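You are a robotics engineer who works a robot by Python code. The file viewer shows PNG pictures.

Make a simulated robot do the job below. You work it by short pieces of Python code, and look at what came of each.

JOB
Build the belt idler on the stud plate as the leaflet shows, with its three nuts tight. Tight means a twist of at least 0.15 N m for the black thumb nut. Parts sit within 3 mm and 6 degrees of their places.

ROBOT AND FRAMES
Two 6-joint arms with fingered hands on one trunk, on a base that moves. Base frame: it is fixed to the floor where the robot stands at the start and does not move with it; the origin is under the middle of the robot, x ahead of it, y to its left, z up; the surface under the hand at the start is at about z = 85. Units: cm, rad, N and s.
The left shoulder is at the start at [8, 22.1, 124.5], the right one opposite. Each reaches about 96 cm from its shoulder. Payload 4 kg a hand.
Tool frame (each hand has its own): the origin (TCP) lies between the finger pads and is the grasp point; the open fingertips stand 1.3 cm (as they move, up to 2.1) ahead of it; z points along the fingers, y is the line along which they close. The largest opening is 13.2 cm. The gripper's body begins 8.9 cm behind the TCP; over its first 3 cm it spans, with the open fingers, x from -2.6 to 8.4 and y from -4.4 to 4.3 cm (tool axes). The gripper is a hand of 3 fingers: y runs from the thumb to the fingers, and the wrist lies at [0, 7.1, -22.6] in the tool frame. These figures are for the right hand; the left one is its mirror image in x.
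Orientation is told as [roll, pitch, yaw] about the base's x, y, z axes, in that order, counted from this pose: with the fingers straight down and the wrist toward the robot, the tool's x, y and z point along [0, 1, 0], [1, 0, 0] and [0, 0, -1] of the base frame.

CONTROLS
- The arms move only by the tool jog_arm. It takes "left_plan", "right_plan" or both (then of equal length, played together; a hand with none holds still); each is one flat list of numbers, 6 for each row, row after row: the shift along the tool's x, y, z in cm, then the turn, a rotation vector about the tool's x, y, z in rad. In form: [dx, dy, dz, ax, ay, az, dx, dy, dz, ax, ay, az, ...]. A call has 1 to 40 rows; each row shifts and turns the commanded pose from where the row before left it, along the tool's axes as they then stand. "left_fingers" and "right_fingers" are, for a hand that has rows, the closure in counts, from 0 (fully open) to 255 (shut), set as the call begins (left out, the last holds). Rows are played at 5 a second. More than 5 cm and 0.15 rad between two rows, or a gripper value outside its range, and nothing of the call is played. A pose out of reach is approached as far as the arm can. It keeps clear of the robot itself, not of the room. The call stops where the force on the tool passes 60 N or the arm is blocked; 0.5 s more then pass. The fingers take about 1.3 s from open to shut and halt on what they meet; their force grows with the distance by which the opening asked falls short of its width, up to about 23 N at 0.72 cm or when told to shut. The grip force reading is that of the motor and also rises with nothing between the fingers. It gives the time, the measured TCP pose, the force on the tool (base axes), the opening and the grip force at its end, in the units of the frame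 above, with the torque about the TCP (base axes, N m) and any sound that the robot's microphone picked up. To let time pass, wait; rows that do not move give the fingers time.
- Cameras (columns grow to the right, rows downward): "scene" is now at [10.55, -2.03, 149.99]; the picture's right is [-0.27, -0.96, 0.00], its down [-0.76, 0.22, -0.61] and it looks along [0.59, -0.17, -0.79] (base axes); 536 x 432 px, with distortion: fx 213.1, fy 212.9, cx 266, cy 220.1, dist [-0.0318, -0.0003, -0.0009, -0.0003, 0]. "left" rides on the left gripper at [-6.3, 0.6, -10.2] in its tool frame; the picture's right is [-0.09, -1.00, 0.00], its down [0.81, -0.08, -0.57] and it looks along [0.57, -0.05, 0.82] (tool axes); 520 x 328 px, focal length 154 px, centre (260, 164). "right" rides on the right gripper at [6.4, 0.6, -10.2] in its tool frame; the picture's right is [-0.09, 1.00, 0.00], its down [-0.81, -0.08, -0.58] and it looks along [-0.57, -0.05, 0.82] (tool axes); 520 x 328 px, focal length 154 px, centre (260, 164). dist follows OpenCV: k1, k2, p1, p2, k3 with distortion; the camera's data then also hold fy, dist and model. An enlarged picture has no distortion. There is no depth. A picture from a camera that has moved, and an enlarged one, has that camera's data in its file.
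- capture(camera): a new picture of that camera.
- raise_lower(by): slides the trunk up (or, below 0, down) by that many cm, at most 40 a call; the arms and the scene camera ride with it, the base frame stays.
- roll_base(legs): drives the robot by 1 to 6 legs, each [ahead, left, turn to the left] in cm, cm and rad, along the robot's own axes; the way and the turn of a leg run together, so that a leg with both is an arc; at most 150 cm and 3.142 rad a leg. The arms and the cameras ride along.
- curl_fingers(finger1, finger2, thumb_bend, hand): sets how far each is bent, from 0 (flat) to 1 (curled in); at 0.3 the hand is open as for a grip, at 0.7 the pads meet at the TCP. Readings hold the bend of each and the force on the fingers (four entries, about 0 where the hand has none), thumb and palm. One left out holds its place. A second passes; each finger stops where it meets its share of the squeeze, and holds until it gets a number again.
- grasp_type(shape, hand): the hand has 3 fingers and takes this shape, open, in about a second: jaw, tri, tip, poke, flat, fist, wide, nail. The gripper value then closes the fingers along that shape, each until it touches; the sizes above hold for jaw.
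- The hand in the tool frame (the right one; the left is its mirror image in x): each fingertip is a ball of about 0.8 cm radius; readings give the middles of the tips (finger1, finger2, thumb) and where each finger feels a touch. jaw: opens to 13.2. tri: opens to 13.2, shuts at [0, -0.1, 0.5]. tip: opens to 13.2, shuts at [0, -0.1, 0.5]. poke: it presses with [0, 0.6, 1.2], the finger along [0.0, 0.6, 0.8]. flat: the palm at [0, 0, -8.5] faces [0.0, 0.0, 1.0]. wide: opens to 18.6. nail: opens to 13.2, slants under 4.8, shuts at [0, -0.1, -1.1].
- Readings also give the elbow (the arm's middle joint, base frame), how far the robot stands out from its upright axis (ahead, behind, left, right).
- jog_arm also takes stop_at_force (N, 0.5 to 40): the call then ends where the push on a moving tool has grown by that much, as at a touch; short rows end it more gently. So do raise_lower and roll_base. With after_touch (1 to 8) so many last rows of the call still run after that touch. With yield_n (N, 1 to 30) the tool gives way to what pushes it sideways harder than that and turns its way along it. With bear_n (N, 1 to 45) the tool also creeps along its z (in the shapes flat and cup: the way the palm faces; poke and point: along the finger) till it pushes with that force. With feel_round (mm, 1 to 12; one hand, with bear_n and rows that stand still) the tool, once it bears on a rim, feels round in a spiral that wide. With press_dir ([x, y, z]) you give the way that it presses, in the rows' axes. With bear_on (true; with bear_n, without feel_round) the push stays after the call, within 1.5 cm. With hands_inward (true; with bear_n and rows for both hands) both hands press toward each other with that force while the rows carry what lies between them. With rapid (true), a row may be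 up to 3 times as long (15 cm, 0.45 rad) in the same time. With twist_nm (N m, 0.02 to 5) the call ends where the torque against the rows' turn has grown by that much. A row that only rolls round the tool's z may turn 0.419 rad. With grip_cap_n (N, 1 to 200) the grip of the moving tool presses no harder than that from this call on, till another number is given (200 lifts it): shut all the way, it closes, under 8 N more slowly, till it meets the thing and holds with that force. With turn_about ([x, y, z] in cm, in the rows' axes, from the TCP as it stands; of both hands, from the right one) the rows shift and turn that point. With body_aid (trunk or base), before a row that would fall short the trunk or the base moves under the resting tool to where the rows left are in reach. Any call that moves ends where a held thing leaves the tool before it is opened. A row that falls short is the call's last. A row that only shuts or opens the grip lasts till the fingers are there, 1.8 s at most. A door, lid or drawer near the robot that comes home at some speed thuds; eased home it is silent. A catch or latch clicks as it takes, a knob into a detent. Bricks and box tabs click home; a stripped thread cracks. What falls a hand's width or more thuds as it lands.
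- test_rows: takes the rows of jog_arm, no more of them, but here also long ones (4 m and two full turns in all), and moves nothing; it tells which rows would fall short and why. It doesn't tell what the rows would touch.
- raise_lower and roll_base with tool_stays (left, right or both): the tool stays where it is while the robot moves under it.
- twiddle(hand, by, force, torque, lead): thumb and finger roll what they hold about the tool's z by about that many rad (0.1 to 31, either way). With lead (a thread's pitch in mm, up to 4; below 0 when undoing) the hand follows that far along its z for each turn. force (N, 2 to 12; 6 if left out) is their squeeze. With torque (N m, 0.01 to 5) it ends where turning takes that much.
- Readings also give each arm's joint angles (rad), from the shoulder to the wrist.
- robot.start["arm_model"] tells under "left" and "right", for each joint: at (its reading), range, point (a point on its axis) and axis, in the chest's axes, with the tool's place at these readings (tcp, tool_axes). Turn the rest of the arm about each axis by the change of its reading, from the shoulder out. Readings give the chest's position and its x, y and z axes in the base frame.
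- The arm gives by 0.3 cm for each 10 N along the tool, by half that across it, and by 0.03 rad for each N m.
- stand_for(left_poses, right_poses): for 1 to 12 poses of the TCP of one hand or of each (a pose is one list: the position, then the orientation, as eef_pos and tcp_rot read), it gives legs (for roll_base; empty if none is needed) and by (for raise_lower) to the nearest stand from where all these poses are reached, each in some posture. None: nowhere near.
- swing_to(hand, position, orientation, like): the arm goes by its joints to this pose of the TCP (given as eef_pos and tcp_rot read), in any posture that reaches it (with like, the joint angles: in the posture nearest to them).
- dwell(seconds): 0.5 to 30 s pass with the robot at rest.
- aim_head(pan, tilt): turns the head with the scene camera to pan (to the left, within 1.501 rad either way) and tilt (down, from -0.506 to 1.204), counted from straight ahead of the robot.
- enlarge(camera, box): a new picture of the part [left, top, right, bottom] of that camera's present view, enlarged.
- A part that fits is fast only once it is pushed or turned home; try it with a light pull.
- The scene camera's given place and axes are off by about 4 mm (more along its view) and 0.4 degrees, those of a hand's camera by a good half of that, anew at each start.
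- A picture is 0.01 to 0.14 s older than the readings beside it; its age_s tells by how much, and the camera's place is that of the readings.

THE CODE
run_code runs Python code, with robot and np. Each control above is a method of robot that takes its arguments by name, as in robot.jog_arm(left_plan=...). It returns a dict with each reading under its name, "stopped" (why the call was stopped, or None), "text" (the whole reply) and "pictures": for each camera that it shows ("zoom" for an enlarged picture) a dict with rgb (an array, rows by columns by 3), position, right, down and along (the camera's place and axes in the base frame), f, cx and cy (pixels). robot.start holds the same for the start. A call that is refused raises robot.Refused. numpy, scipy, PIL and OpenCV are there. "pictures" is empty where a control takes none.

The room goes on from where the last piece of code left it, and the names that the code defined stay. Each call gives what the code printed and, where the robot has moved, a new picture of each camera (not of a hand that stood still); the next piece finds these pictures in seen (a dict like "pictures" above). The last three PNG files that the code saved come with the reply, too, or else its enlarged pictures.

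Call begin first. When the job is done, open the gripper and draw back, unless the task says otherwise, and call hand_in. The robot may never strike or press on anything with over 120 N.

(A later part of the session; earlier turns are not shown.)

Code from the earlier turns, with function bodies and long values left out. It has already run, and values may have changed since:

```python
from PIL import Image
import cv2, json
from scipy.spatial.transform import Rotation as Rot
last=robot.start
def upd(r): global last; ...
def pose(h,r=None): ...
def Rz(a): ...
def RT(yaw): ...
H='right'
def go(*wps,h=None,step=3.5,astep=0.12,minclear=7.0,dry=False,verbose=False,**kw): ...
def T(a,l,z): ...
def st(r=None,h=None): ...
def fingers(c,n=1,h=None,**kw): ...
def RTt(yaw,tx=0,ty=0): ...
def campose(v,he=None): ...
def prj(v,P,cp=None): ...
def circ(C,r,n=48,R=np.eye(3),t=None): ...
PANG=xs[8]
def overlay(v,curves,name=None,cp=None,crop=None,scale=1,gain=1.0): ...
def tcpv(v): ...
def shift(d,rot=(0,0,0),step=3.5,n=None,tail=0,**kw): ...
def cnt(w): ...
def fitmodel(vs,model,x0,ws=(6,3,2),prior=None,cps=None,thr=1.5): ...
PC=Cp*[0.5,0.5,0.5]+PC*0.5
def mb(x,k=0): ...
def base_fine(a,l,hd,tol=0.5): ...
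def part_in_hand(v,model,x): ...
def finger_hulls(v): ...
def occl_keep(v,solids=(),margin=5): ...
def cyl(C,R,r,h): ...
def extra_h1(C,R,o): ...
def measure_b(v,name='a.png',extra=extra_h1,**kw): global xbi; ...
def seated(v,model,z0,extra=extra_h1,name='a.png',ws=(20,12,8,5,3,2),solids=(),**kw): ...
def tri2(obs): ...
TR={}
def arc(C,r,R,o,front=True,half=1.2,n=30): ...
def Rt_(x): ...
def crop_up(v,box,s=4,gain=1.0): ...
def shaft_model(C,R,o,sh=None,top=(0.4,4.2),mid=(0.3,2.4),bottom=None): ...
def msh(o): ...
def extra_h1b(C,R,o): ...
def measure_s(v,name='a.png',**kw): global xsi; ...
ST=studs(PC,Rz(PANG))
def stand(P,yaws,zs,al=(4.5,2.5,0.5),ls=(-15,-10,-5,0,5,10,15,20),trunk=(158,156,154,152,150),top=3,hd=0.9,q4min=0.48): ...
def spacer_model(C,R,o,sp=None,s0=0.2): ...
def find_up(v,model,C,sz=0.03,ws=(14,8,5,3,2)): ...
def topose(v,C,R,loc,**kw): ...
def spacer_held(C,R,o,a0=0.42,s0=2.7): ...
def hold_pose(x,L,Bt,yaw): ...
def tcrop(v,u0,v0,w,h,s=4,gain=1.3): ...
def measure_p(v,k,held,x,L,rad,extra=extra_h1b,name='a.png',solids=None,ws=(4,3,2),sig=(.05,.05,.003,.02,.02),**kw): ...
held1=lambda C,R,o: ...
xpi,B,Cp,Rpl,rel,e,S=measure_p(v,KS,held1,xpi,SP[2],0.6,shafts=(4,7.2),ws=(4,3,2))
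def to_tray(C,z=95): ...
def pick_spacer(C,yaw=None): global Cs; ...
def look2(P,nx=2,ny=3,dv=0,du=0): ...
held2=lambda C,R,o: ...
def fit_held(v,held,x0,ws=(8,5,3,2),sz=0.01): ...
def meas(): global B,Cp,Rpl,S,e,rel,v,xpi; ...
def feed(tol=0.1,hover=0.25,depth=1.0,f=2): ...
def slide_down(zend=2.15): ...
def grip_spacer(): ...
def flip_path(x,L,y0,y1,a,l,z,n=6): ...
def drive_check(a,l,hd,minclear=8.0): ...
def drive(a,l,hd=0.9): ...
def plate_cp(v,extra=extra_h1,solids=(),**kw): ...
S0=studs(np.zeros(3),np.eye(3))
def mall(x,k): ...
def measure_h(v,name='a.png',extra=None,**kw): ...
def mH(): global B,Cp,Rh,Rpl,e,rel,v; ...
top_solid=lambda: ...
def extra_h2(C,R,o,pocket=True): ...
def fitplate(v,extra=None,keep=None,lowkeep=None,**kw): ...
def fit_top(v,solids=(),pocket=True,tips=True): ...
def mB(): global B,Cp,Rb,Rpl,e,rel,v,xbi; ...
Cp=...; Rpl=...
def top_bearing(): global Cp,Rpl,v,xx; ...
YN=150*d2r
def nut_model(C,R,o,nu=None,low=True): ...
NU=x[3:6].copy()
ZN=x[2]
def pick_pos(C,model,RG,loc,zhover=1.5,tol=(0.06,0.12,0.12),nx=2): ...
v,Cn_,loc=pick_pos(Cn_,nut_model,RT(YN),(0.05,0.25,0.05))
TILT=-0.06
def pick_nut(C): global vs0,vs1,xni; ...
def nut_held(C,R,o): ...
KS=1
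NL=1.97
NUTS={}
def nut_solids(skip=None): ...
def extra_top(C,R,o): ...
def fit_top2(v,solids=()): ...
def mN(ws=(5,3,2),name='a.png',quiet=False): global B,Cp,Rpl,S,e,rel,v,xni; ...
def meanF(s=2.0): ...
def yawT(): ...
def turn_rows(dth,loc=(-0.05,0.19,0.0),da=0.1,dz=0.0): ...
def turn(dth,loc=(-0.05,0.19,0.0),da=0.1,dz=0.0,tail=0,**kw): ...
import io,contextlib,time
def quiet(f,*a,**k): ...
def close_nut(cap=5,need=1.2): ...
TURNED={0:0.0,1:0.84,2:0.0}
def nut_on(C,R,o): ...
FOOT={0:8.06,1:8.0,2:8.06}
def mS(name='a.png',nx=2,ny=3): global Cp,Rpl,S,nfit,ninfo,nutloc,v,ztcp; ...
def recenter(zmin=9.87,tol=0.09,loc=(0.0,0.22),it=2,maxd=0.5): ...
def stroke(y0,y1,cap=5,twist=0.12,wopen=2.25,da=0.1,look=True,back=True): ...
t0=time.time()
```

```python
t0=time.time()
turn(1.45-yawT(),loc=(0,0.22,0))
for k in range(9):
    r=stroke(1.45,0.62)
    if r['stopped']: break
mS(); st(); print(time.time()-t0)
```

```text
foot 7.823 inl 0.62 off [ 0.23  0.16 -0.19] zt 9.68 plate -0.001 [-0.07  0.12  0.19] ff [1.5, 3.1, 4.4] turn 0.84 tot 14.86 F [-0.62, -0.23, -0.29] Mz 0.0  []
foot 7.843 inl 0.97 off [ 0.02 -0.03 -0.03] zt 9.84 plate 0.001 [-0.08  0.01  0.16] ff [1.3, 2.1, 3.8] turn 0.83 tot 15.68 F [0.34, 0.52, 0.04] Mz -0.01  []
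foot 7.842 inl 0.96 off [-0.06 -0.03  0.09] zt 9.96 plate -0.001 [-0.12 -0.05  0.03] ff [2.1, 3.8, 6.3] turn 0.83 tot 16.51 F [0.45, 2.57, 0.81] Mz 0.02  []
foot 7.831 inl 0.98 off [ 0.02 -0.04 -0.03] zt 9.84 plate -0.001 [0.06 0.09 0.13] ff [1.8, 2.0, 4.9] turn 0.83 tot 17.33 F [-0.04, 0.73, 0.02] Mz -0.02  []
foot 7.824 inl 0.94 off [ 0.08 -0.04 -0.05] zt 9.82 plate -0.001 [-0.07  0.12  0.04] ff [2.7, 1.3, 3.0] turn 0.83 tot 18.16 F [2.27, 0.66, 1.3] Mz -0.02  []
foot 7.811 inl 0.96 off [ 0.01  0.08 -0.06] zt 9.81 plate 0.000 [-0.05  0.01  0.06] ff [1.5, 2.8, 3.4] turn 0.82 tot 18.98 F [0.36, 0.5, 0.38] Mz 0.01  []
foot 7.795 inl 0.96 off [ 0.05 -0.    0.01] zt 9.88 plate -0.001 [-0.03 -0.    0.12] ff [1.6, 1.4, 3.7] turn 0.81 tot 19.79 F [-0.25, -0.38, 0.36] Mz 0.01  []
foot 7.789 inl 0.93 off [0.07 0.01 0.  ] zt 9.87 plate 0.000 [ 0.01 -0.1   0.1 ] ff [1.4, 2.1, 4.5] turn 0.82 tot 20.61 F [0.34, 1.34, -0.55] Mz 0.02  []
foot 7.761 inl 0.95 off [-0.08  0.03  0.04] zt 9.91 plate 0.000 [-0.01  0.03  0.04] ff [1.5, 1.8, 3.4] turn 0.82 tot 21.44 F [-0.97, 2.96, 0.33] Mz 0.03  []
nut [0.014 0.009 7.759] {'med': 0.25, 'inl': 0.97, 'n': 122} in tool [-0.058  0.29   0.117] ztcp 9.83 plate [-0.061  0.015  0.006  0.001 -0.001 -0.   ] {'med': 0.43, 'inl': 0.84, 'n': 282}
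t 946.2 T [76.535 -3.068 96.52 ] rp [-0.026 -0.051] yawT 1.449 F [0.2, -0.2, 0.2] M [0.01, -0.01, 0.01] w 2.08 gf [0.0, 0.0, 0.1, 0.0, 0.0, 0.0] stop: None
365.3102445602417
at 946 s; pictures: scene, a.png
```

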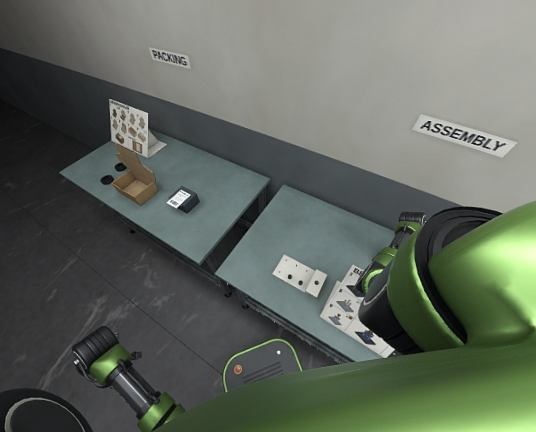

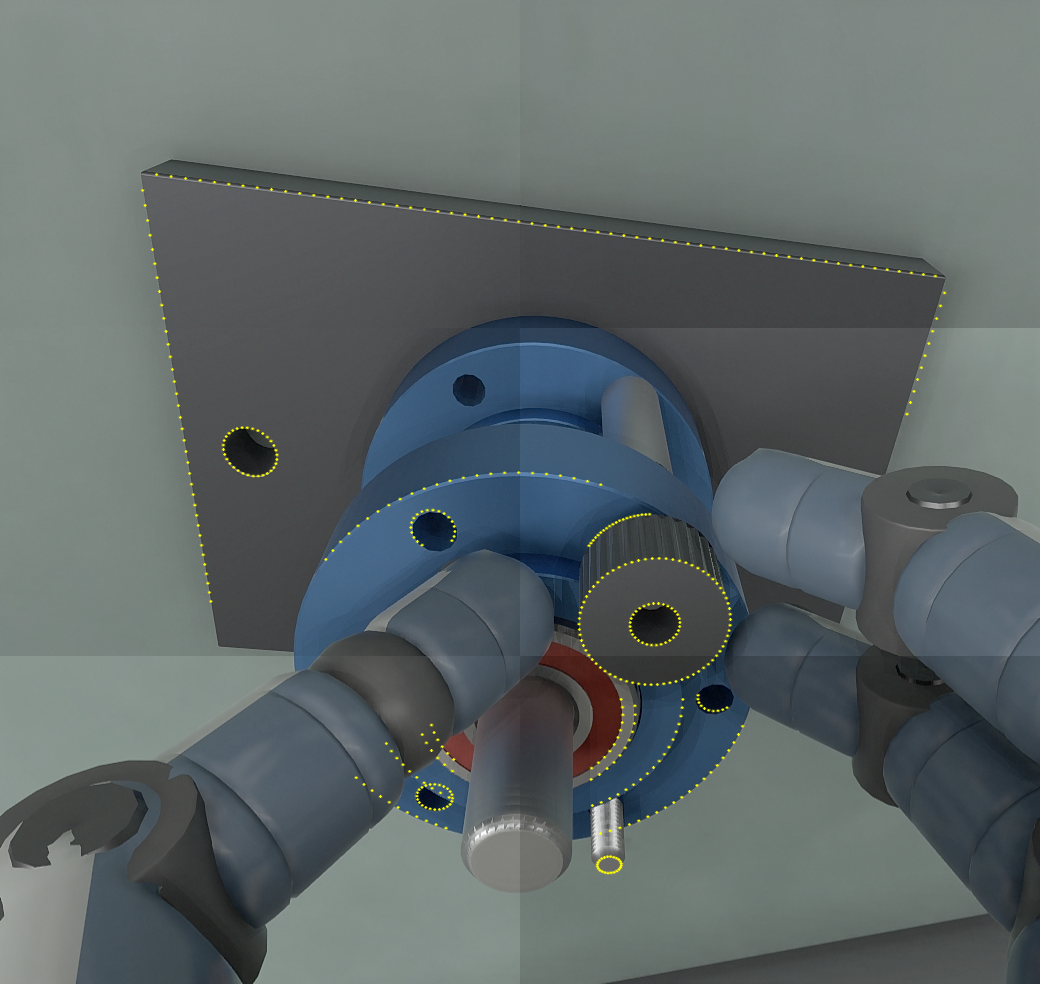

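```python
def recenter(zmin=9.87,tol=0.09,loc=(0.0,0.22),it=2,maxd=0.5):
    for k in range(it+1):
        quiet(mS,name=None)
        zwant=max(FOOT[KS]+NL+0.0,zmin)
        d=np.array([nutloc[0]-loc[0],nutloc[1]-loc[1],ztcp-zwant])
        R=pose(H)[1]; rv=Rot.from_matrix(R.T@RT(yawT())).as_rotvec(); rv[2]=0
        if np.linalg.norm(rv)<0.02: rv*=0
        if ((np.abs(d)<tol).all() and not rv.any()) or k==it: break
        if np.abs(d).max()>maxd: raise RuntimeError('large correction %s'%d)
        upd(robot.jog_arm(right_plan=[float(x) for x in d*0.85]+[float(x) for x in rv]+[0]*6))
    return d,ztcp
t0=time.time()
for k in range(9):
    r=stroke(1.45,0.62,cap=9,da=0.06)
    if r['stopped']: break
mS(); st(); print(time.time()-t0)
```

```text
foot 7.766 inl 0.96 off [-0.02 -0.04 -0.05] zt 9.82 plate -0.001 [ 0.05 -0.08  0.16] ff [2.8, 3.9, 5.7] turn 0.83 tot 22.27 F [0.68, -0.42, -1.7] Mz 0.02  []
foot 7.763 inl 0.97 off [-0.07  0.02  0.05] zt 9.92 plate -0.000 [0.09 0.14 0.02] ff [2.3, 3.4, 6.9] turn 0.83 tot 23.09 F [-1.55, 2.48, 0.43] Mz 0.01  []
foot 7.730 inl 0.95 off [-0.09  0.03 -0.07] zt 9.80 plate -0.000 [ 0.02 -0.08  0.04] ff [2.8, 4.2, 7.4] turn 0.82 tot 23.91 F [-1.49, 2.36, 0.3] Mz 0.02  []
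foot 7.716 inl 0.96 off [0.06 0.02 0.02] zt 9.89 plate 0.001 [ 0.    0.07 -0.01] ff [2.7, 3.9, 6.7] turn 0.83 tot 24.75 F [1.44, -0.83, -0.07] Mz -0.01  []
foot 7.705 inl 0.98 off [ 0.02 -0.05  0.02] zt 9.89 plate 0.002 [0.04 0.02 0.03] ff [2.7, 3.0, 5.1] turn 0.82 tot 25.57 F [-0.87, 0.94, 0.1] Mz 0.01  []
foot 7.702 inl 0.97 off [ 0.03 -0.09 -0.  ] zt 9.87 plate 0.001 [-0.09  0.09  0.13] ff [2.5, 4.5, 7.7] turn 0.83 tot 26.40 F [-0.27, -0.52, 0.06] Mz 0.05  []
foot 7.676 inl 0.98 off [-0.02  0.05 -0.05] zt 9.82 plate 0.001 [-0.08 -0.05  0.17] ff [2.8, 4.7, 6.8] turn 0.83 tot 27.23 F [1.15, 1.3, 0.25] Mz 0.04  []
foot 7.687 inl 0.97 off [ 0.03  0.   -0.05] zt 9.82 plate -0.002 [-0.04 -0.03  0.19] ff [3.3, 3.8, 7.4] turn 0.83 tot 28.05 F [-2.34, 2.02, -0.41] Mz 0.08  []
foot 7.674 inl 0.98 off [0.06 0.07 0.05] zt 9.92 plate 0.001 [ 0.02 -0.17  0.07] ff [4.1, 3.3, 7.3] turn 0.82 tot 28.87 F [-1.61, 1.42, -0.02] Mz 0.05  []
nut [ 0.008 -0.004  7.688] {'med': 0.24, 'inl': 0.97, 'n': 119} in tool [0.032 0.232 0.241] ztcp 9.90 plate [-0.001 -0.026 -0.011  0.002 -0.    -0.001] {'med': 0.52, 'inl': 0.77, 'n': 293}
t 1029.6 T [76.628 -3.025 96.74 ] rp [ 0.01 -0.01] yawT 1.441 F [0.0, 0.4, 0.9] M [0.0, 0.03, 0.03] w 2.13 gf [0.0, 0.1, 0.1, 0.0, 0.0, 0.0] stop: None
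356.62015175819397
at 1030 s; pictures: scene, a.png
```

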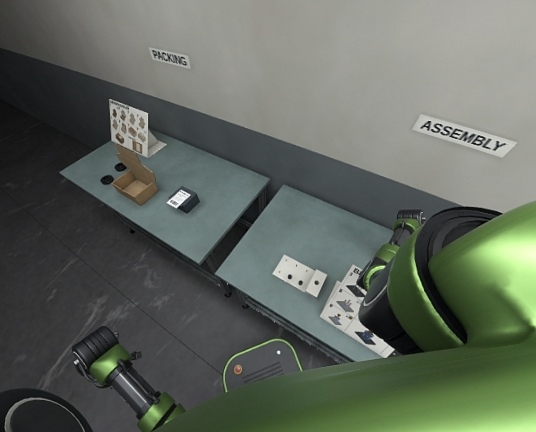

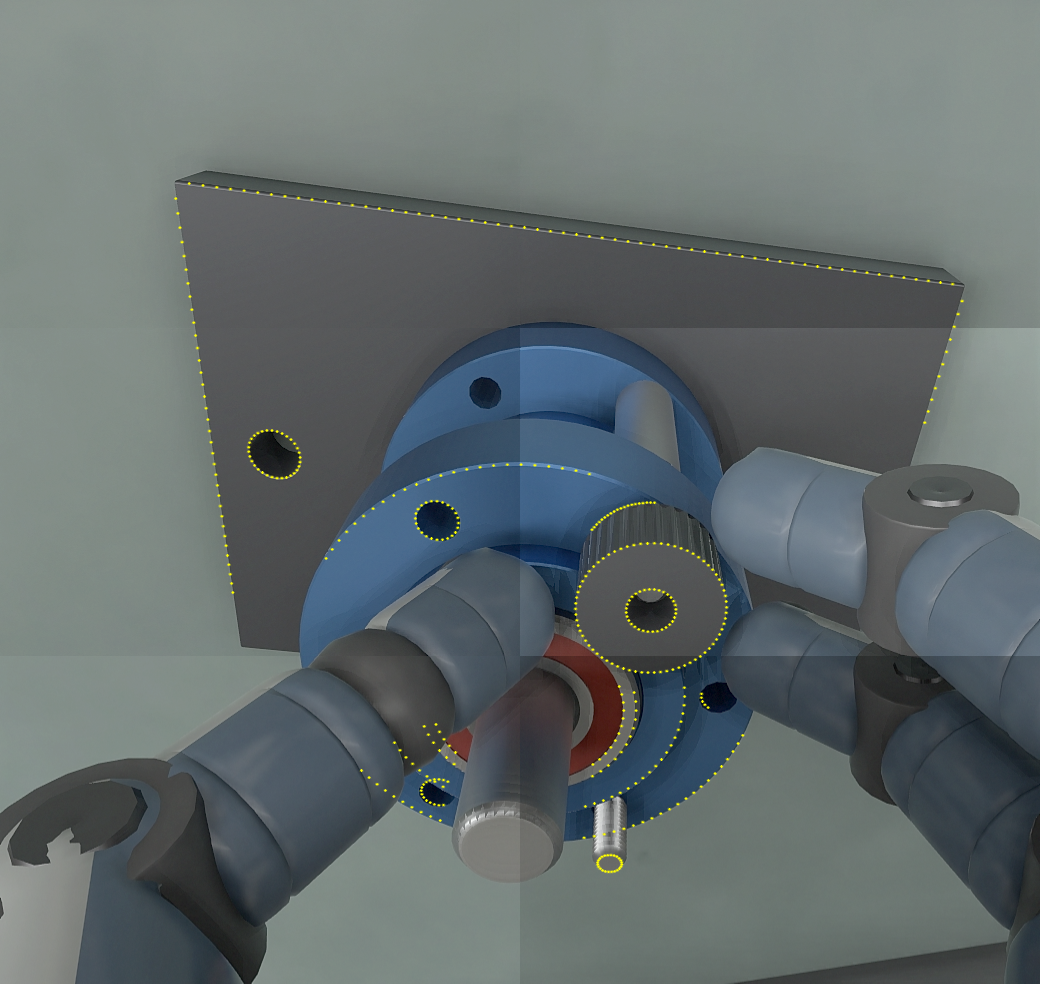

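```python
def meanM(n=8):
    Ms=[];Fs=[]
    for k in range(n):
        r=upd(robot.dwell(seconds=0.5)); Ms.append(r['right_moment']); Fs.append(r['right_mean force'])
    Ms=np.array(Ms); return Ms.mean(0),Ms.std(0),np.mean(Fs,0)
def Mnut(M,F,loc=(0,0.22,0.4)):
    """twist about the nut's axis from the wrench about the TCP"""
    c=pose(H)[1]@np.array(loc)/100; return (M-np.cross(c,F))[2]
print('zero',meanM(12))
print(recenter(zmin=9.8))
r=close_nut(14,need=3); print(r['right_finger forces'],r['right_touch'],r['right_finger_force'])
M,s,F=meanM(6); print('closed',M,F,Mnut(M,F))
for k in range(5):
    r=turn(-0.16,loc=(0,0.22,0),da=0.04,twist_nm=0.25)
    M,s,F=meanM(6); print('yaw %.3f'%yawT(),'M',M,'F',F,'Mnut %.3f'%Mnut(M,F),last['right_finger forces'],last['right_touch'])
    if Mnut(M,F)>0.2 or r['stopped']: break
mS()
```

```text
zero (array([-0.002, -0.003, -0.006]), array([0.022, 0.017, 0.024]), array([-0.039, -0.059, -0.068]))
(array([0.065, 0.015, 0.087]), np.float64(9.887183531314873))
[4.4, 4.9, 0.0, 0.0, 8.9, 0.0] [[0.73, 0.88, 0.5], [-0.82, 0.85, 0.52], [0.12, -0.71, 0.42]] 9.6
closed [-0.003 -0.01   0.013] [ 1.132 -1.08  -0.003] 0.01654997467483712
yaw 1.291 M [0.015 0.018 0.078] F [-1.852  1.61   0.078] Mnut 0.073 [8.9, 5.5, 0.0, 0.0, 11.8, 0.0] [[0.82, 0.9, 0.53], [-0.7, 0.86, 0.56], [0.14, -0.63, 0.47]]
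yaw 1.126 M [ 0.002 -0.015  0.09 ] F [-3.552 -0.012 -0.348] Mnut 0.084 [9.1, 5.6, 0.0, 0.0, 13.6, 0.0] [[0.82, 0.9, 0.43], [-0.77, 0.73, 0.53], [-0.09, -0.8, 0.43]]
yaw 0.971 M [-0.003 -0.007  0.095] F [-2.262  0.512 -0.057] Mnut 0.091 [9.0, 7.3, 0.0, 0.0, 13.0, 0.1] [[0.68, 0.87, 0.34], [-0.77, 0.74, 0.47], [-0.14, -0.83, 0.36]]
yaw 0.809 M [ 0.003 -0.01   0.118] F [-3.095  2.22   0.007] Mnut 0.110 [9.6, 7.2, 0.0, 0.1, 12.7, 0.0] [[0.67, 0.88, 0.35], [-0.86, 0.86, 0.48], [-0.1, -0.8, 0.42]]
yaw 0.649 M [ 0.012 -0.013  0.117] F [-3.035  2.805  0.02 ] Mnut 0.108 [10.0, 7.3, 0.0, 0.0, 12.8, 0.0] [[0.57, 0.94, 0.47], [-0.75, 0.97, 0.51], [0.02, -0.72, 0.33]]
nut [-0.009  0.026  7.663] {'med': 0.27, 'inl': 0.95, 'n': 115} in tool [0.074 0.21  0.251] ztcp 9.88 plate [-0.08   0.016  0.061 -0.     0.     0.002] {'med': 0.32, 'inl': 0.86, 'n': 263}
at 1063 s; pictures: scene, right, a.png
```

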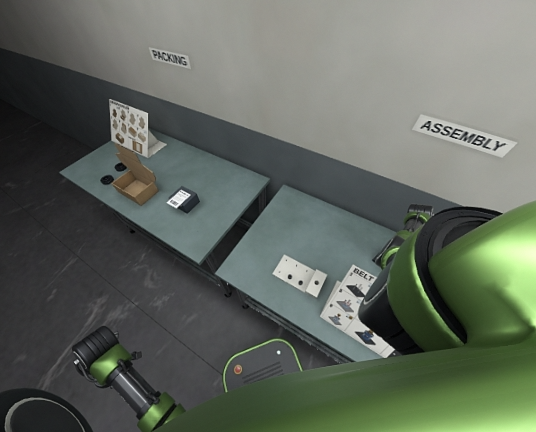

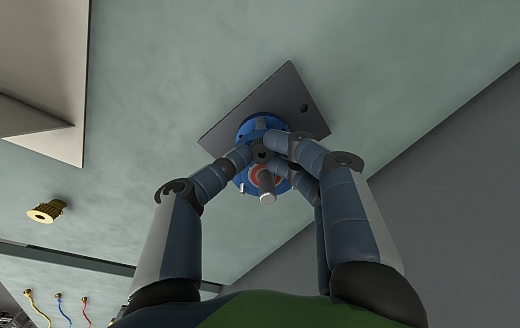

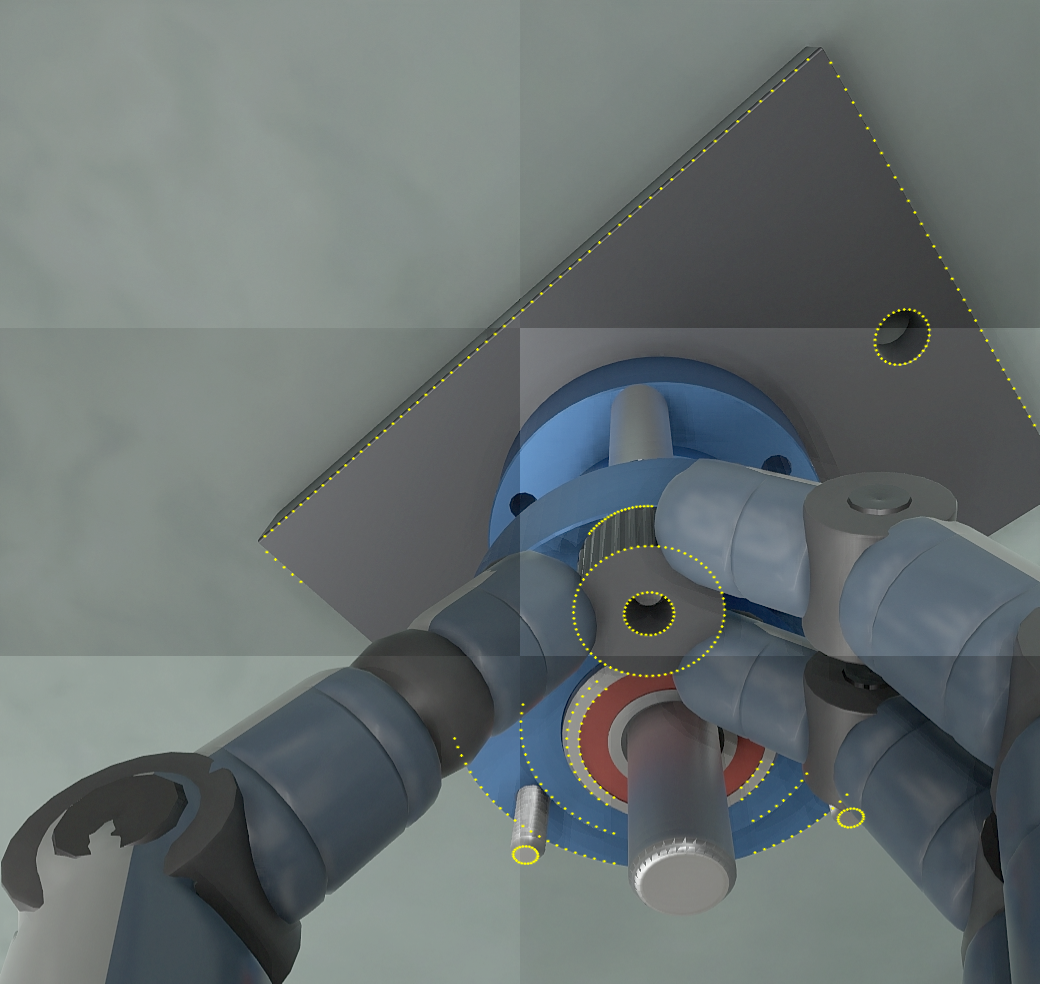

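```python
def knurl(v,n=720,zs=(0.25,0.9),a0=-1.0,a1=1.0):
    """brightness round the nut's side, by azimuth in the plate's frame"""
    C=Cp+Rpl@[S[0],S[1],FOOT[KS]+NL]; o=campose(v)[0]; d=Rpl.T@(o-C); ac=np.arctan2(d[1],d[0])
    t=ac+np.linspace(a0,a1,n); g=cv2.cvtColor(v['rgb'],cv2.COLOR_RGB2GRAY).astype(np.float32); rows=[]
    for z in np.linspace(zs[0],zs[1],12):
        P=C+(Rpl@np.stack([0.99*np.cos(t),0.99*np.sin(t),-z*np.ones(n)])).T; uv=prj(v,P).astype(np.float32)
        rows.append(cv2.remap(g,uv[None,:,0],uv[None,:,1],cv2.INTER_LINEAR)[0])
    return t,np.array(rows)
fingers(cnt(2.25)); turn(1.45-yawT(),loc=(0,0.22,0),da=0.14,stop_at_force=4)
print(recenter(zmin=9.8,tol=0.07))
r=close_nut(25,need=5); M,s,F=meanM(4); print('closed',M,F,Mnut(M,F),last['right_finger forces'],last['right_finger_force'])
KN=[]
quiet(mS,name=None); KN.append((yawT(),)+knurl(v))
for k in range(6):
    r=turn(-0.05,loc=(0,0.22,0),da=0.025,twist_nm=0.25)
    M,s,F=meanM(6); quiet(mS,name=None); KN.append((yawT(),)+knurl(v))
    print('yaw %.3f'%yawT(),'M',M,'F',F,'Mnut %.3f'%Mnut(M,F),last['right_finger forces'],'plate %.3f'%Rot.from_matrix(Rpl@Rz(PANG).T).as_rotvec()[2])
    if Mnut(M,F)>0.22 or r['stopped']: break
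def knurl_img(KN,name='b.png'):
    t0_=min(k[1][0] for k in KN); t1_=max(k[1][-1] for k in KN); tt=np.arange(t0_,t1_,0.002); out=[]
    for y,t,im in KN:
        out.append(np.array([np.interp(tt,t,row,0,0) for row in im]).repeat(4,0)); out.append(np.full((4,len(tt)),120))
    Image.fromarray(np.clip(np.concatenate(out)*2.2,0,255).astype(np.uint8)).save(name)
knurl_img(KN); mS()
```

```text
(array([ 0.013, -0.048,  0.038]), np.float64(9.838037967539316))
closed [ 0.003 -0.04   0.003] [ 0.495 -3.047 -0.088] 0.005882805804262587 [10.6, 10.8, 0.0, 0.1, 22.4, 0.0] 22.9
yaw 1.399 M [ 0.01  -0.033  0.055] F [-0.955 -1.933 -0.078] Mnut 0.055 [12.1, 12.1, 0.0, 0.0, 22.9, 0.0] plate 0.001
yaw 1.348 M [-0.008 -0.023  0.027] F [1.638 0.54  0.403] Mnut 0.029 [8.6, 10.5, 0.0, 0.0, 14.4, 0.0] plate 0.000
yaw 1.301 M [-0.013 -0.023  0.048] F [-2.148  1.12   0.092] Mnut 0.043 [12.7, 13.6, 0.1, 0.0, 21.2, 0.0] plate 0.000
yaw 1.252 M [-0.023 -0.     0.087] F [-1.29  -1.268  0.057] Mnut 0.086 [11.9, 13.1, 0.1, 0.0, 21.5, 0.0] plate 0.001
yaw 1.199 M [-0.027 -0.01   0.103] F [-1.098 -1.045 -0.085] Mnut 0.103 [11.6, 13.5, 0.0, 0.0, 21.5, 0.1] plate 0.001
yaw 1.152 M [-0.02   0.007  0.108] F [-1.298 -1.583 -0.043] Mnut 0.108 [10.7, 13.8, 0.0, 0.0, 21.3, 0.1] plate 0.001
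nut [-0.023 -0.001  7.69 ] {'med': 0.28, 'inl': 0.95, 'n': 116} in tool [-0.038  0.182  0.145] ztcp 9.80 plate [ 0.081 -0.016 -0.033  0.001 -0.     0.001] {'med': 0.44, 'inl': 0.87, 'n': 246}
at 1100 s; pictures: scene, right, b.png, a.png
```

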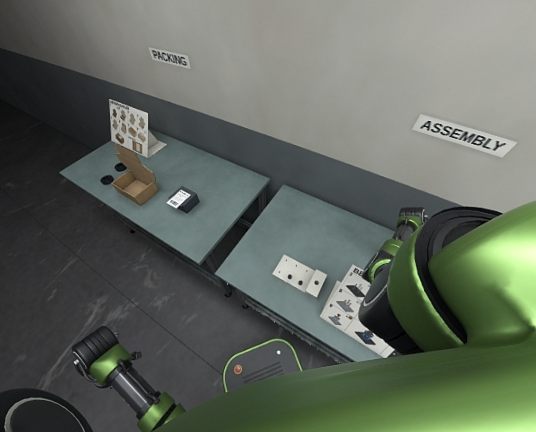

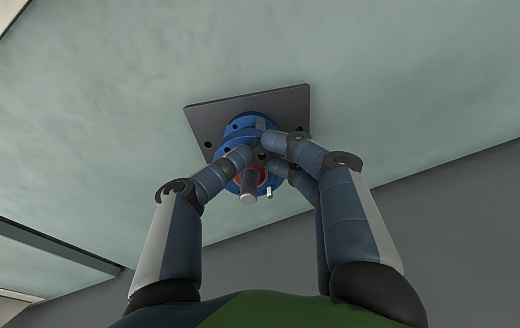

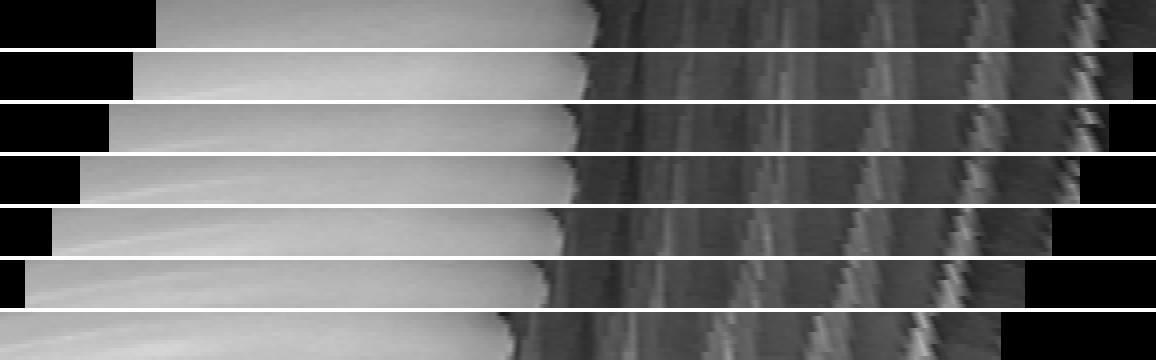

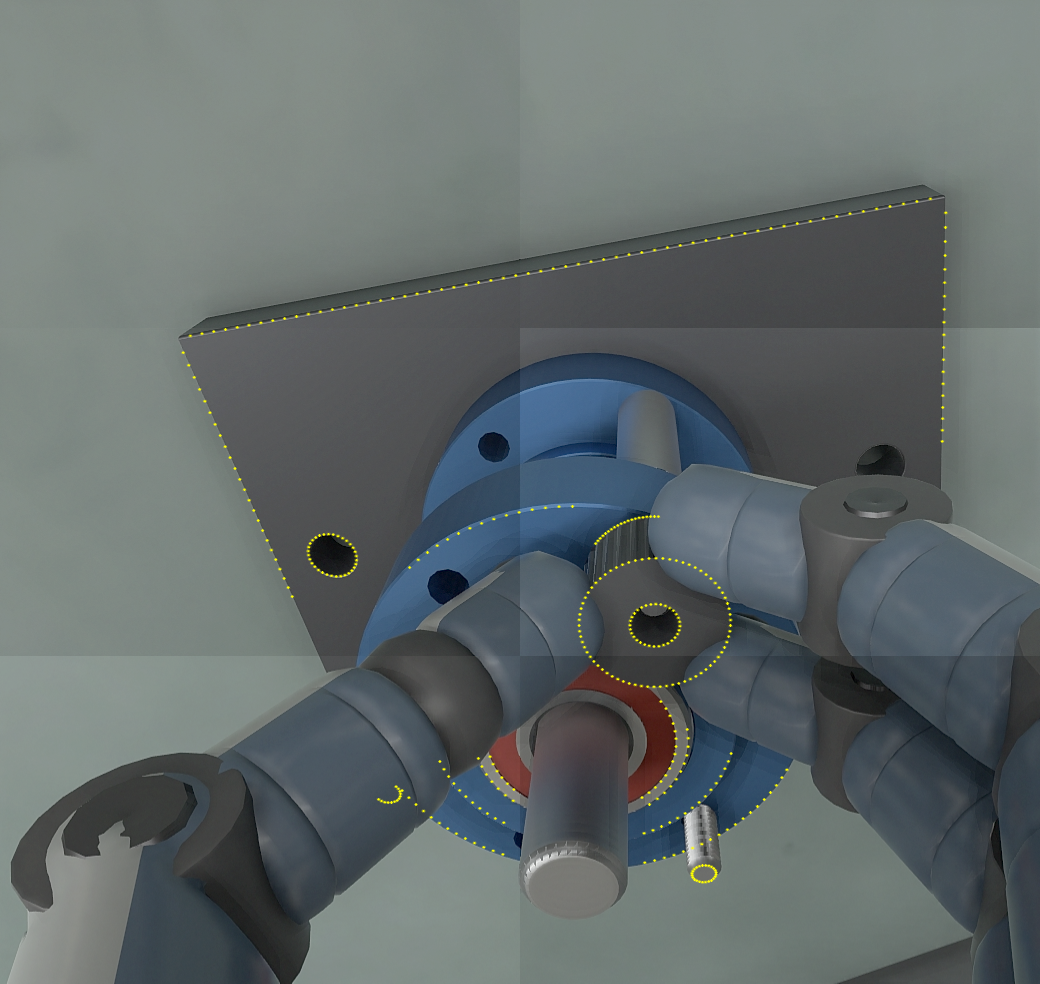

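```python
def tighten_steps(yend,step=0.09,target=0.24,look=True,nM=6):
    global KN
    KN=[]
    if look: quiet(mS,name=None); KN.append((yawT(),)+knurl(v))
    while yawT()-yend>0.03:
        r=turn(-min(step,yawT()-yend),loc=(0,0.22,0),da=0.03,twist_nm=0.25)
        M,s,F=meanM(nM); m=Mnut(M,F); s=''
        if look: quiet(mS,name=None); KN.append((yawT(),)+knurl(v)); s='plate %.3f foot %.3f loc %s'%(Rot.from_matrix(Rpl@Rz(PANG).T).as_rotvec()[2],nfit[2],nutloc.round(2))
        ff=last['right_finger forces']
        print('yaw %.3f'%yawT(),'F',F.round(1),'Mnut %.3f'%m,[ff[0],ff[1],ff[4]],s)
        if m>target or r['stopped']: break
    if look: knurl_img(KN)
    return m
tighten_steps(0.6)
```

```text
yaw 1.062 F [-0.9 -1.2  0.2] Mnut 0.114 [10.7, 14.3, 21.1] plate -0.000 foot 7.678 loc [-0.01  0.2   0.16]
yaw 0.972 F [ 0.9  2.8 -1.8] Mnut 0.127 [13.1, 15.1, 18.9] plate -0.003 foot 7.666 loc [-0.04  0.24  0.19]
yaw 0.885 F [ 0.7  2.7 -2.3] Mnut 0.141 [13.7, 15.0, 18.9] plate 0.002 foot 7.674 loc [-0.03  0.24  0.19]
yaw 0.794 F [ 1.8 -0.1 -2.2] Mnut 0.146 [12.0, 15.6, 19.3] plate 0.001 foot 7.674 loc [-0.05  0.26  0.19]
yaw 0.704 F [2.1 3.2 0. ] Mnut 0.146 [15.5, 15.8, 18.8] plate 0.000 foot 7.666 loc [-0.02  0.25  0.19]
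yaw 0.611 F [1.8 3.3 0.1] Mnut 0.166 [16.7, 15.7, 19.2] plate -0.001 foot 7.648 loc [-0.06  0.24  0.22]
at 1128 s; pictures: scene, right, b.png
```

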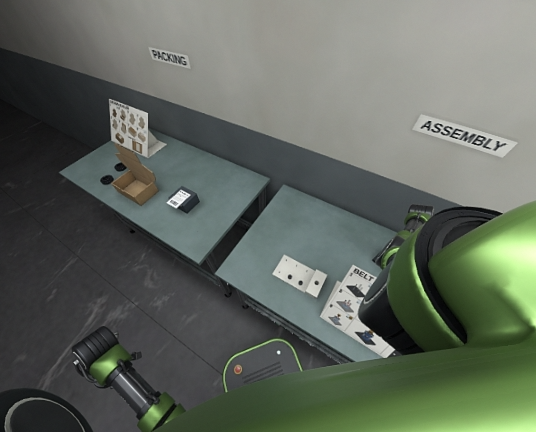

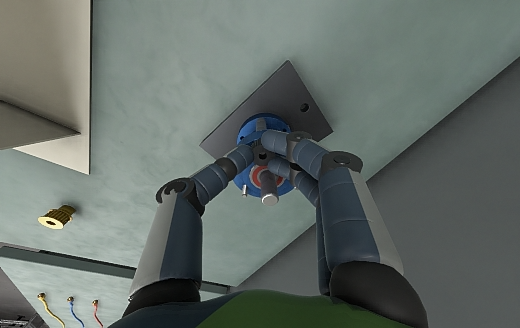

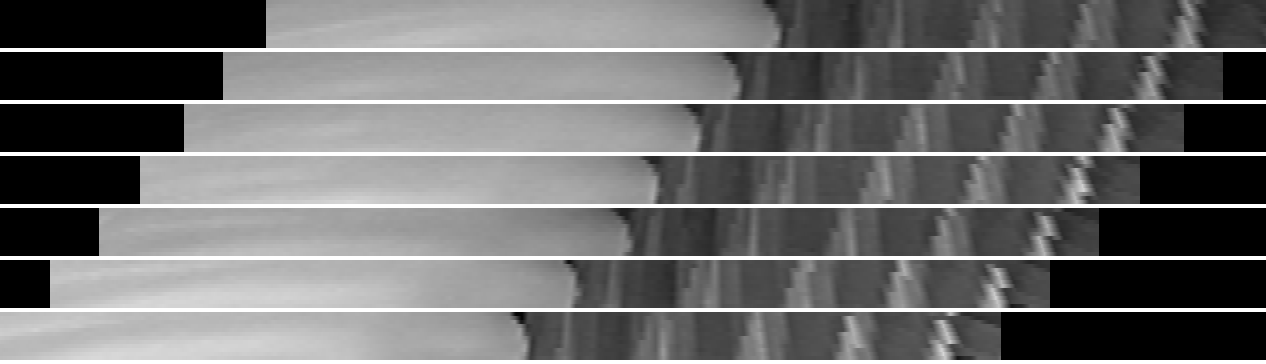

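```python
def regrip(y0,cap=25,zmin=9.8):
    fingers(cnt(2.25)); turn(y0-yawT(),loc=(0,0.22,0),da=0.14,stop_at_force=4)
    print(recenter(zmin=zmin,tol=0.07))
    r=close_nut(cap,need=5); M,s,F=meanM(4); print('closed',M,F,'%.3f'%Mnut(M,F),last['right_finger forces'],last['right_finger_force'])
regrip(1.45)
tighten_steps(0.6,step=0.11,target=0.225)
```

```text
(array([0.007, 0.003, 0.023]), np.float64(9.82262549744858))
closed [ 0.015 -0.033 -0.02 ] [ 0.135 -1.498  0.068] -0.019 [6.8, 8.7, 0.1, 0.0, 15.5, 0.1] 15.8
yaw 1.340 F [-0.8  2.5  0.2] Mnut 0.024 [12.2, 13.5, 19.8] plate 0.000 foot 7.691 loc [-0.04  0.31  0.09]
yaw 1.236 F [-0.4  2.9  0.4] Mnut 0.116 [13.6, 14.3, 19.6] plate -0.000 foot 7.684 loc [-0.04  0.29  0.08]
yaw 1.125 F [-0.5  3.5 -0.1] Mnut 0.159 [15.0, 14.8, 19.6] plate 0.001 foot 7.685 loc [-0.05  0.27  0.08]
yaw 1.018 F [-1.5  2.6  0. ] Mnut 0.175 [15.2, 14.1, 20.3] plate -0.001 foot 7.663 loc [-0.05  0.26  0.11]
yaw 0.913 F [-2.6  3.7  0.1] Mnut 0.178 [17.1, 13.8, 20.7] plate -0.000 foot 7.672 loc [-0.06  0.24  0.11]
yaw 0.795 F [-0.2  2.8  0.1] Mnut 0.191 [17.7, 15.4, 20.5] plate -0.000 foot 7.668 loc [-0.07  0.26  0.11]
yaw 0.684 F [-2.1  2.2  0.6] Mnut 0.213 [18.8, 15.0, 22.2] plate 0.000 foot 7.663 loc [-0.08  0.24  0.1 ]
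yaw 0.602 F [ 0.4  3.3 -0. ] Mnut 0.227 [20.8, 16.1, 20.8] plate 0.001 foot 7.647 loc [-0.08  0.26  0.12]
at 1177 s; pictures: scene, b.png
```

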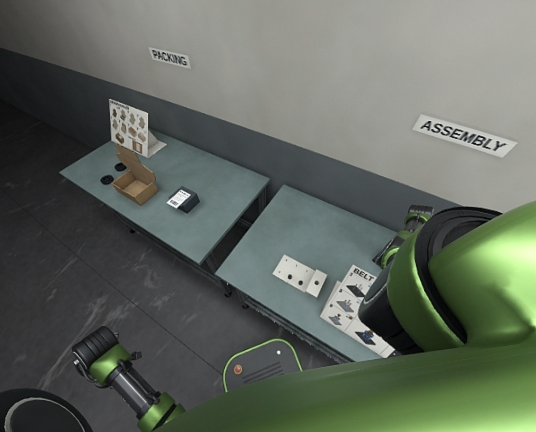

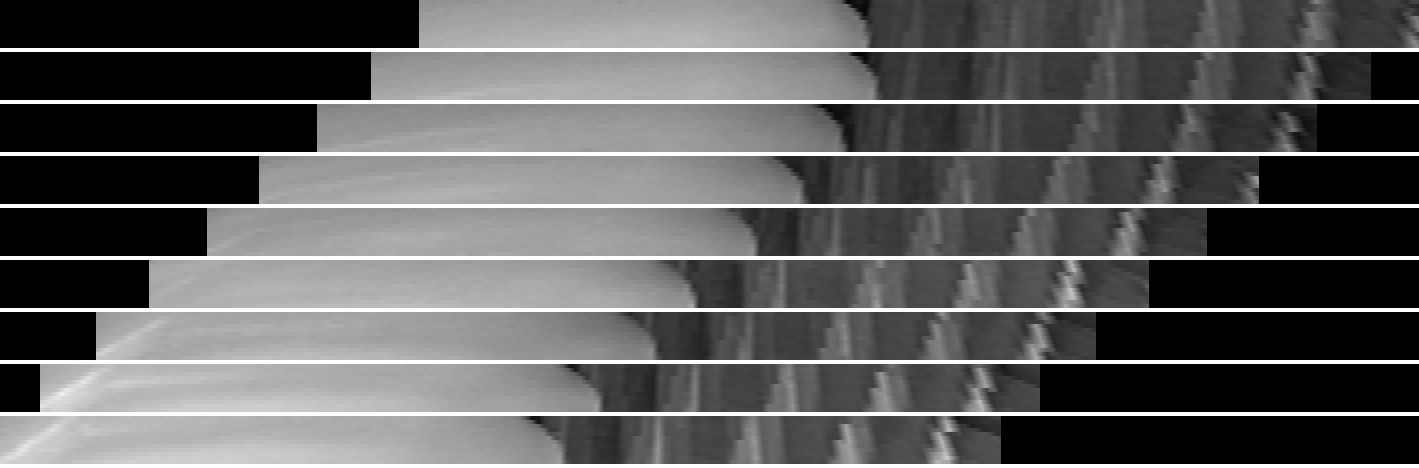

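```python
fingers(cnt(2.3)); turn(1.05-yawT(),loc=(0,0.22,0),da=0.14,stop_at_force=4)
mS(); st()
shift([0,0,3.0],step=0.6,stop_at_force=4); shift([0,0,4.5],step=1.5); st()
NUTS[1]=0.227
print(NUTS,TR,ZN,YN,TILT)
go((T(79,6,104),RT(1.6)),(T(70,36,102),RT(2.0)),(T(55,41,97),RT(YN)),dry=True)
```

```text
nut [-0.013 -0.001  7.676] {'med': 0.24, 'inl': 0.94, 'n': 119} in tool [-0.044  0.35   0.117] ztcp 9.76 plate [ 0.136 -0.044  0.022  0.001 -0.001 -0.   ] {'med': 0.27, 'inl': 0.8, 'n': 291}
t 1180.7 T [76.342 -2.992 96.5  ] rp [ 0.004 -0.009] yawT 1.048 F [0.2, -0.4, 0.1] M [0.01, 0.0, -0.02] w 2.34 gf [0.0, 0.0, 0.0, 0.1, 0.0, 0.0] stop: None
t 1183.5 T [ 76.507  -2.869 103.93 ] rp [ 0.003 -0.012] yawT 1.050 F [0.5, -0.2, 0.7] M [0.03, 0.0, 0.06] w 2.34 gf [0.0, 0.0, 0.1, 0.0, 0.1, 0.1] stop: None
{1: 0.227} {'sp1': array([61.624, 26.679, 89.744]), 'sp2': array([60.327, 21.343, 89.753]), 'sp3': array([59.03 , 16.003, 89.758]), 'n1': array([54.795, 28.345, 87.725]), 'n2': array([53.537, 22.996, 87.797]), 'n3': array([52.22 , 17.669, 87.752]), 'sh': array([54.133, 10.671, 95.184]), 'c1': array([64.541, 28.499, 85.601]), 'c2': array([52.962, 31.303, 85.718]), 'b1': array([60.573, 11.959, 87.834]), 'b2': array([59.257,  6.653, 87.811]), 'b3': array([48.779, 14.743, 87.748]), 'lf': array([59.164,  1.128, 85.047])} 87.88430513593511 2.6179938779914944 -0.06
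check True {'up': 17.2, 'fore': 11.2, 'hand': 21.2, 'fing': 21.2, 'cam': 14.9} q [-0.021  0.055  0.     1.602 -0.693 -1.556 -1.723]
at 1184 s; pictures: scene, right, a.png
```

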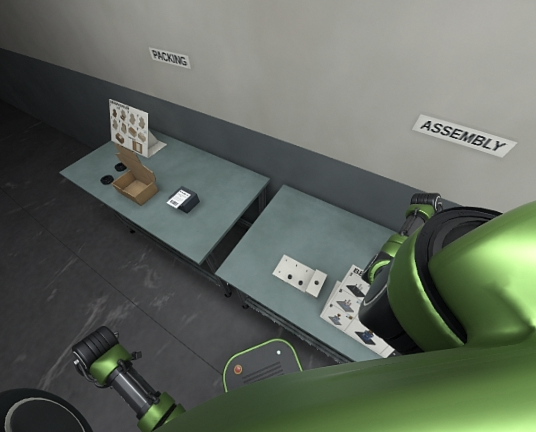

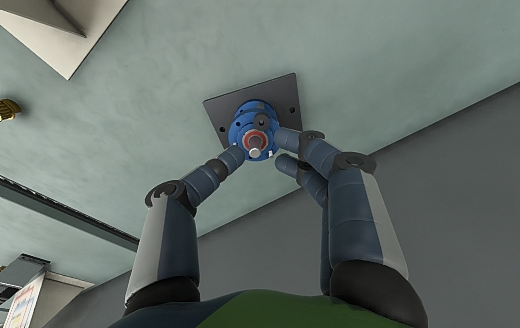

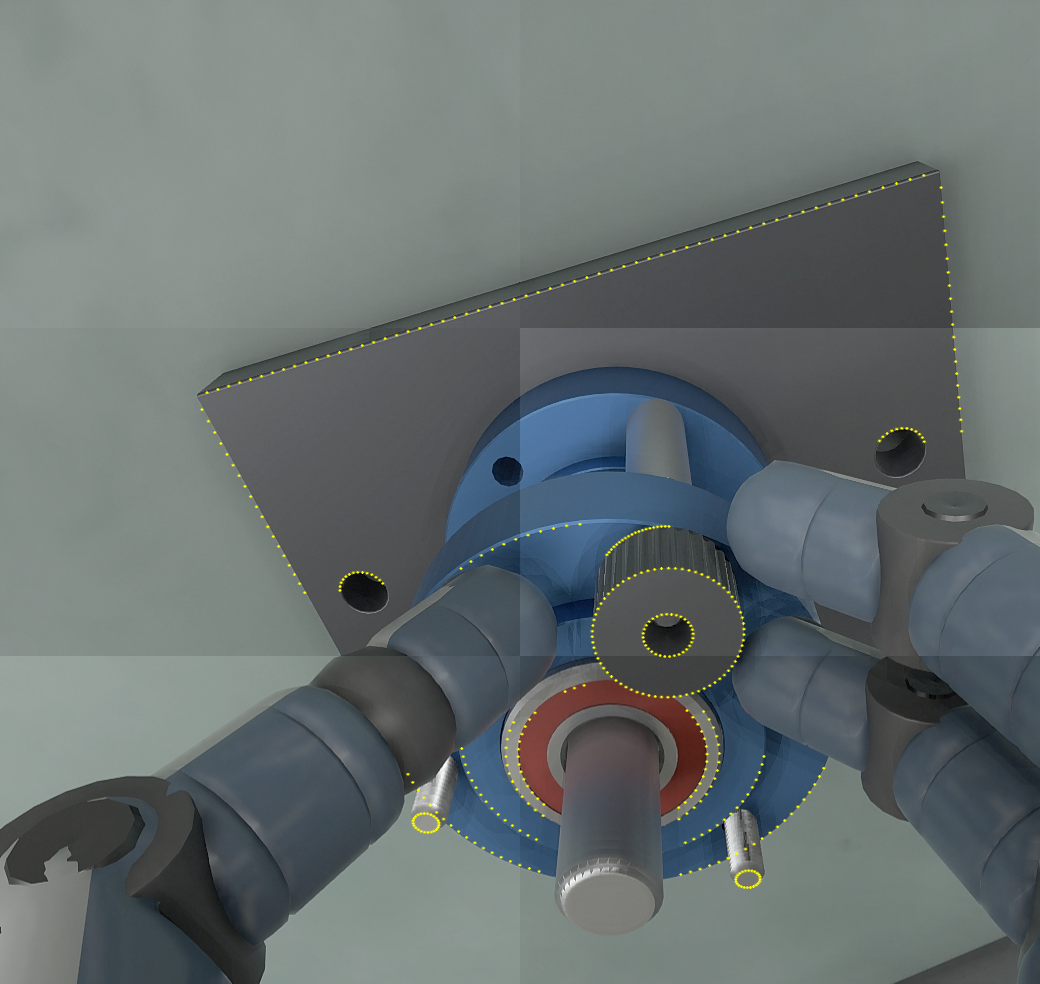

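```python
C=TR['n2']
go((T(79,6,104),RT(1.6)),(T(70,36,102),RT(2.0)),(T(55,41,97),RT(YN)),([C[0],C[1],93],RTt(YN,TILT)),verbose=True)
fingers(cnt(3.4),grip_cap_n=5); st()
v=look2([C[0],C[1],ZN-0.5],2,2,0,-14); Cs=find_up(v,nut_model,np.array([C[0],C[1],ZN-0.08])); print(Cs,C)
overlay(v,nut_model(Cs,np.eye(3),campose(v)[0]),'a.png',gain=1.5);
```

```text
check True {'up': 17.2, 'fore': 11.2, 'hand': 19.2, 'fing': 19.1, 'cam': 14.3} q [-0.083 -0.194  0.     1.754 -0.639 -1.524 -1.617]
t 1190.2 T [46.056 35.327 93.45 ] rp [ 0.    -0.062] yawT 2.618 F [0.1, 0.2, 0.2] M [0.0, 0.03, -0.02] w 3.37 gf [0.0, 0.0, 0.0, 0.0, 0.0, 0.0] stop: None
found [46.444 35.163 87.875] {'med': 0.24, 'inl': 0.99, 'n': 132} in tool [-0.098 -0.859  5.485]
[53.518 23.008 87.875] [53.537 22.996 87.797]
at 1191 s; pictures: scene, right, a.png
```

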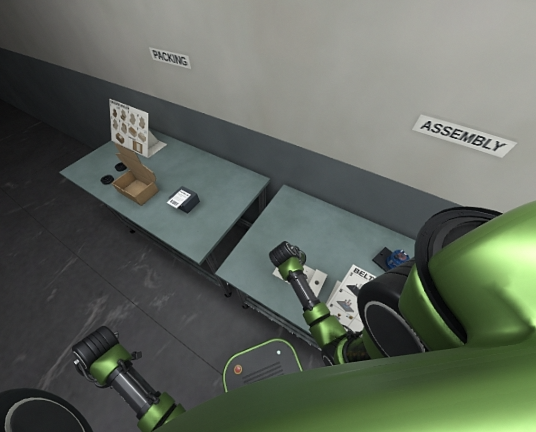

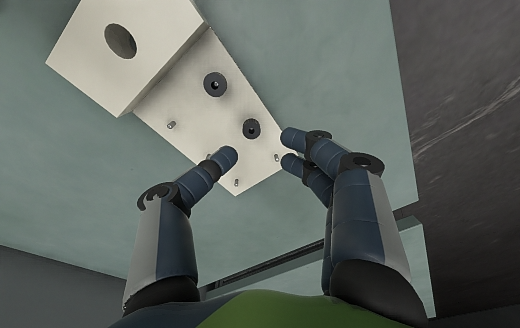

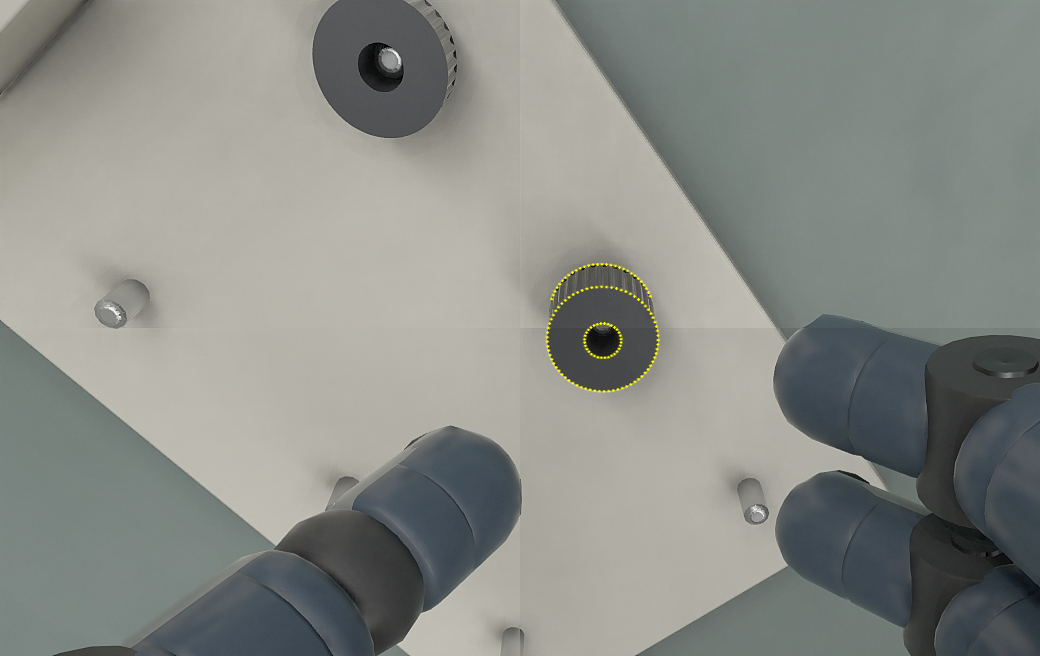

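```python
pick_nut(Cs); print(xni)
```

```text
found [46.456 35.167 87.866] {'med': 0.24, 'inl': 0.98, 'n': 133} in tool [-0.099 -0.861  5.504]
found [46.61  35.076 87.842] {'med': 0.25, 'inl': 0.97, 'n': 124} in tool [0.021 0.704 1.477]
found [46.615 35.102 87.784] {'med': 0.24, 'inl': 0.97, 'n': 127} in tool [0.114 0.191 0.022]
found [46.589 35.123 87.801] {'med': 0.23, 'inl': 0.98, 'n': 123} in tool [ 0.09   0.381 -0.01 ]
1.25 [2.3, 2.4, 0.1, 0.0, 3.4, 0.0] [[1.22, 1.38, 0.56], [-1.19, 1.28, 0.46], [-0.03, -1.51, 0.4]] [[0.65, 0.94, 0.49], [-0.74, 0.87, 0.53], [0.17, -0.75, 0.4]]
held [ 0.092 -0.265  0.039  0.035  0.018] {'med': 0.26, 'inl': 0.92, 'n': 131}
t 1202.9 T [46.933 35.028 90.75 ] rp [-0.005 -0.059] yawT 2.623 F [0.0, -0.4, -1.0] M [0.0, -0.01, -0.01] w 1.35 gf [2.1, 2.2, 0.0, 0.0, 4.0, 0.0] stop: None
held [ 0.088 -0.261  0.045  0.076  0.023] {'med': 0.26, 'inl': 0.95, 'n': 131}
[ 0.088 -0.261  0.045  0.076  0.023]
at 1203 s; pictures: scene, right, b.png
```

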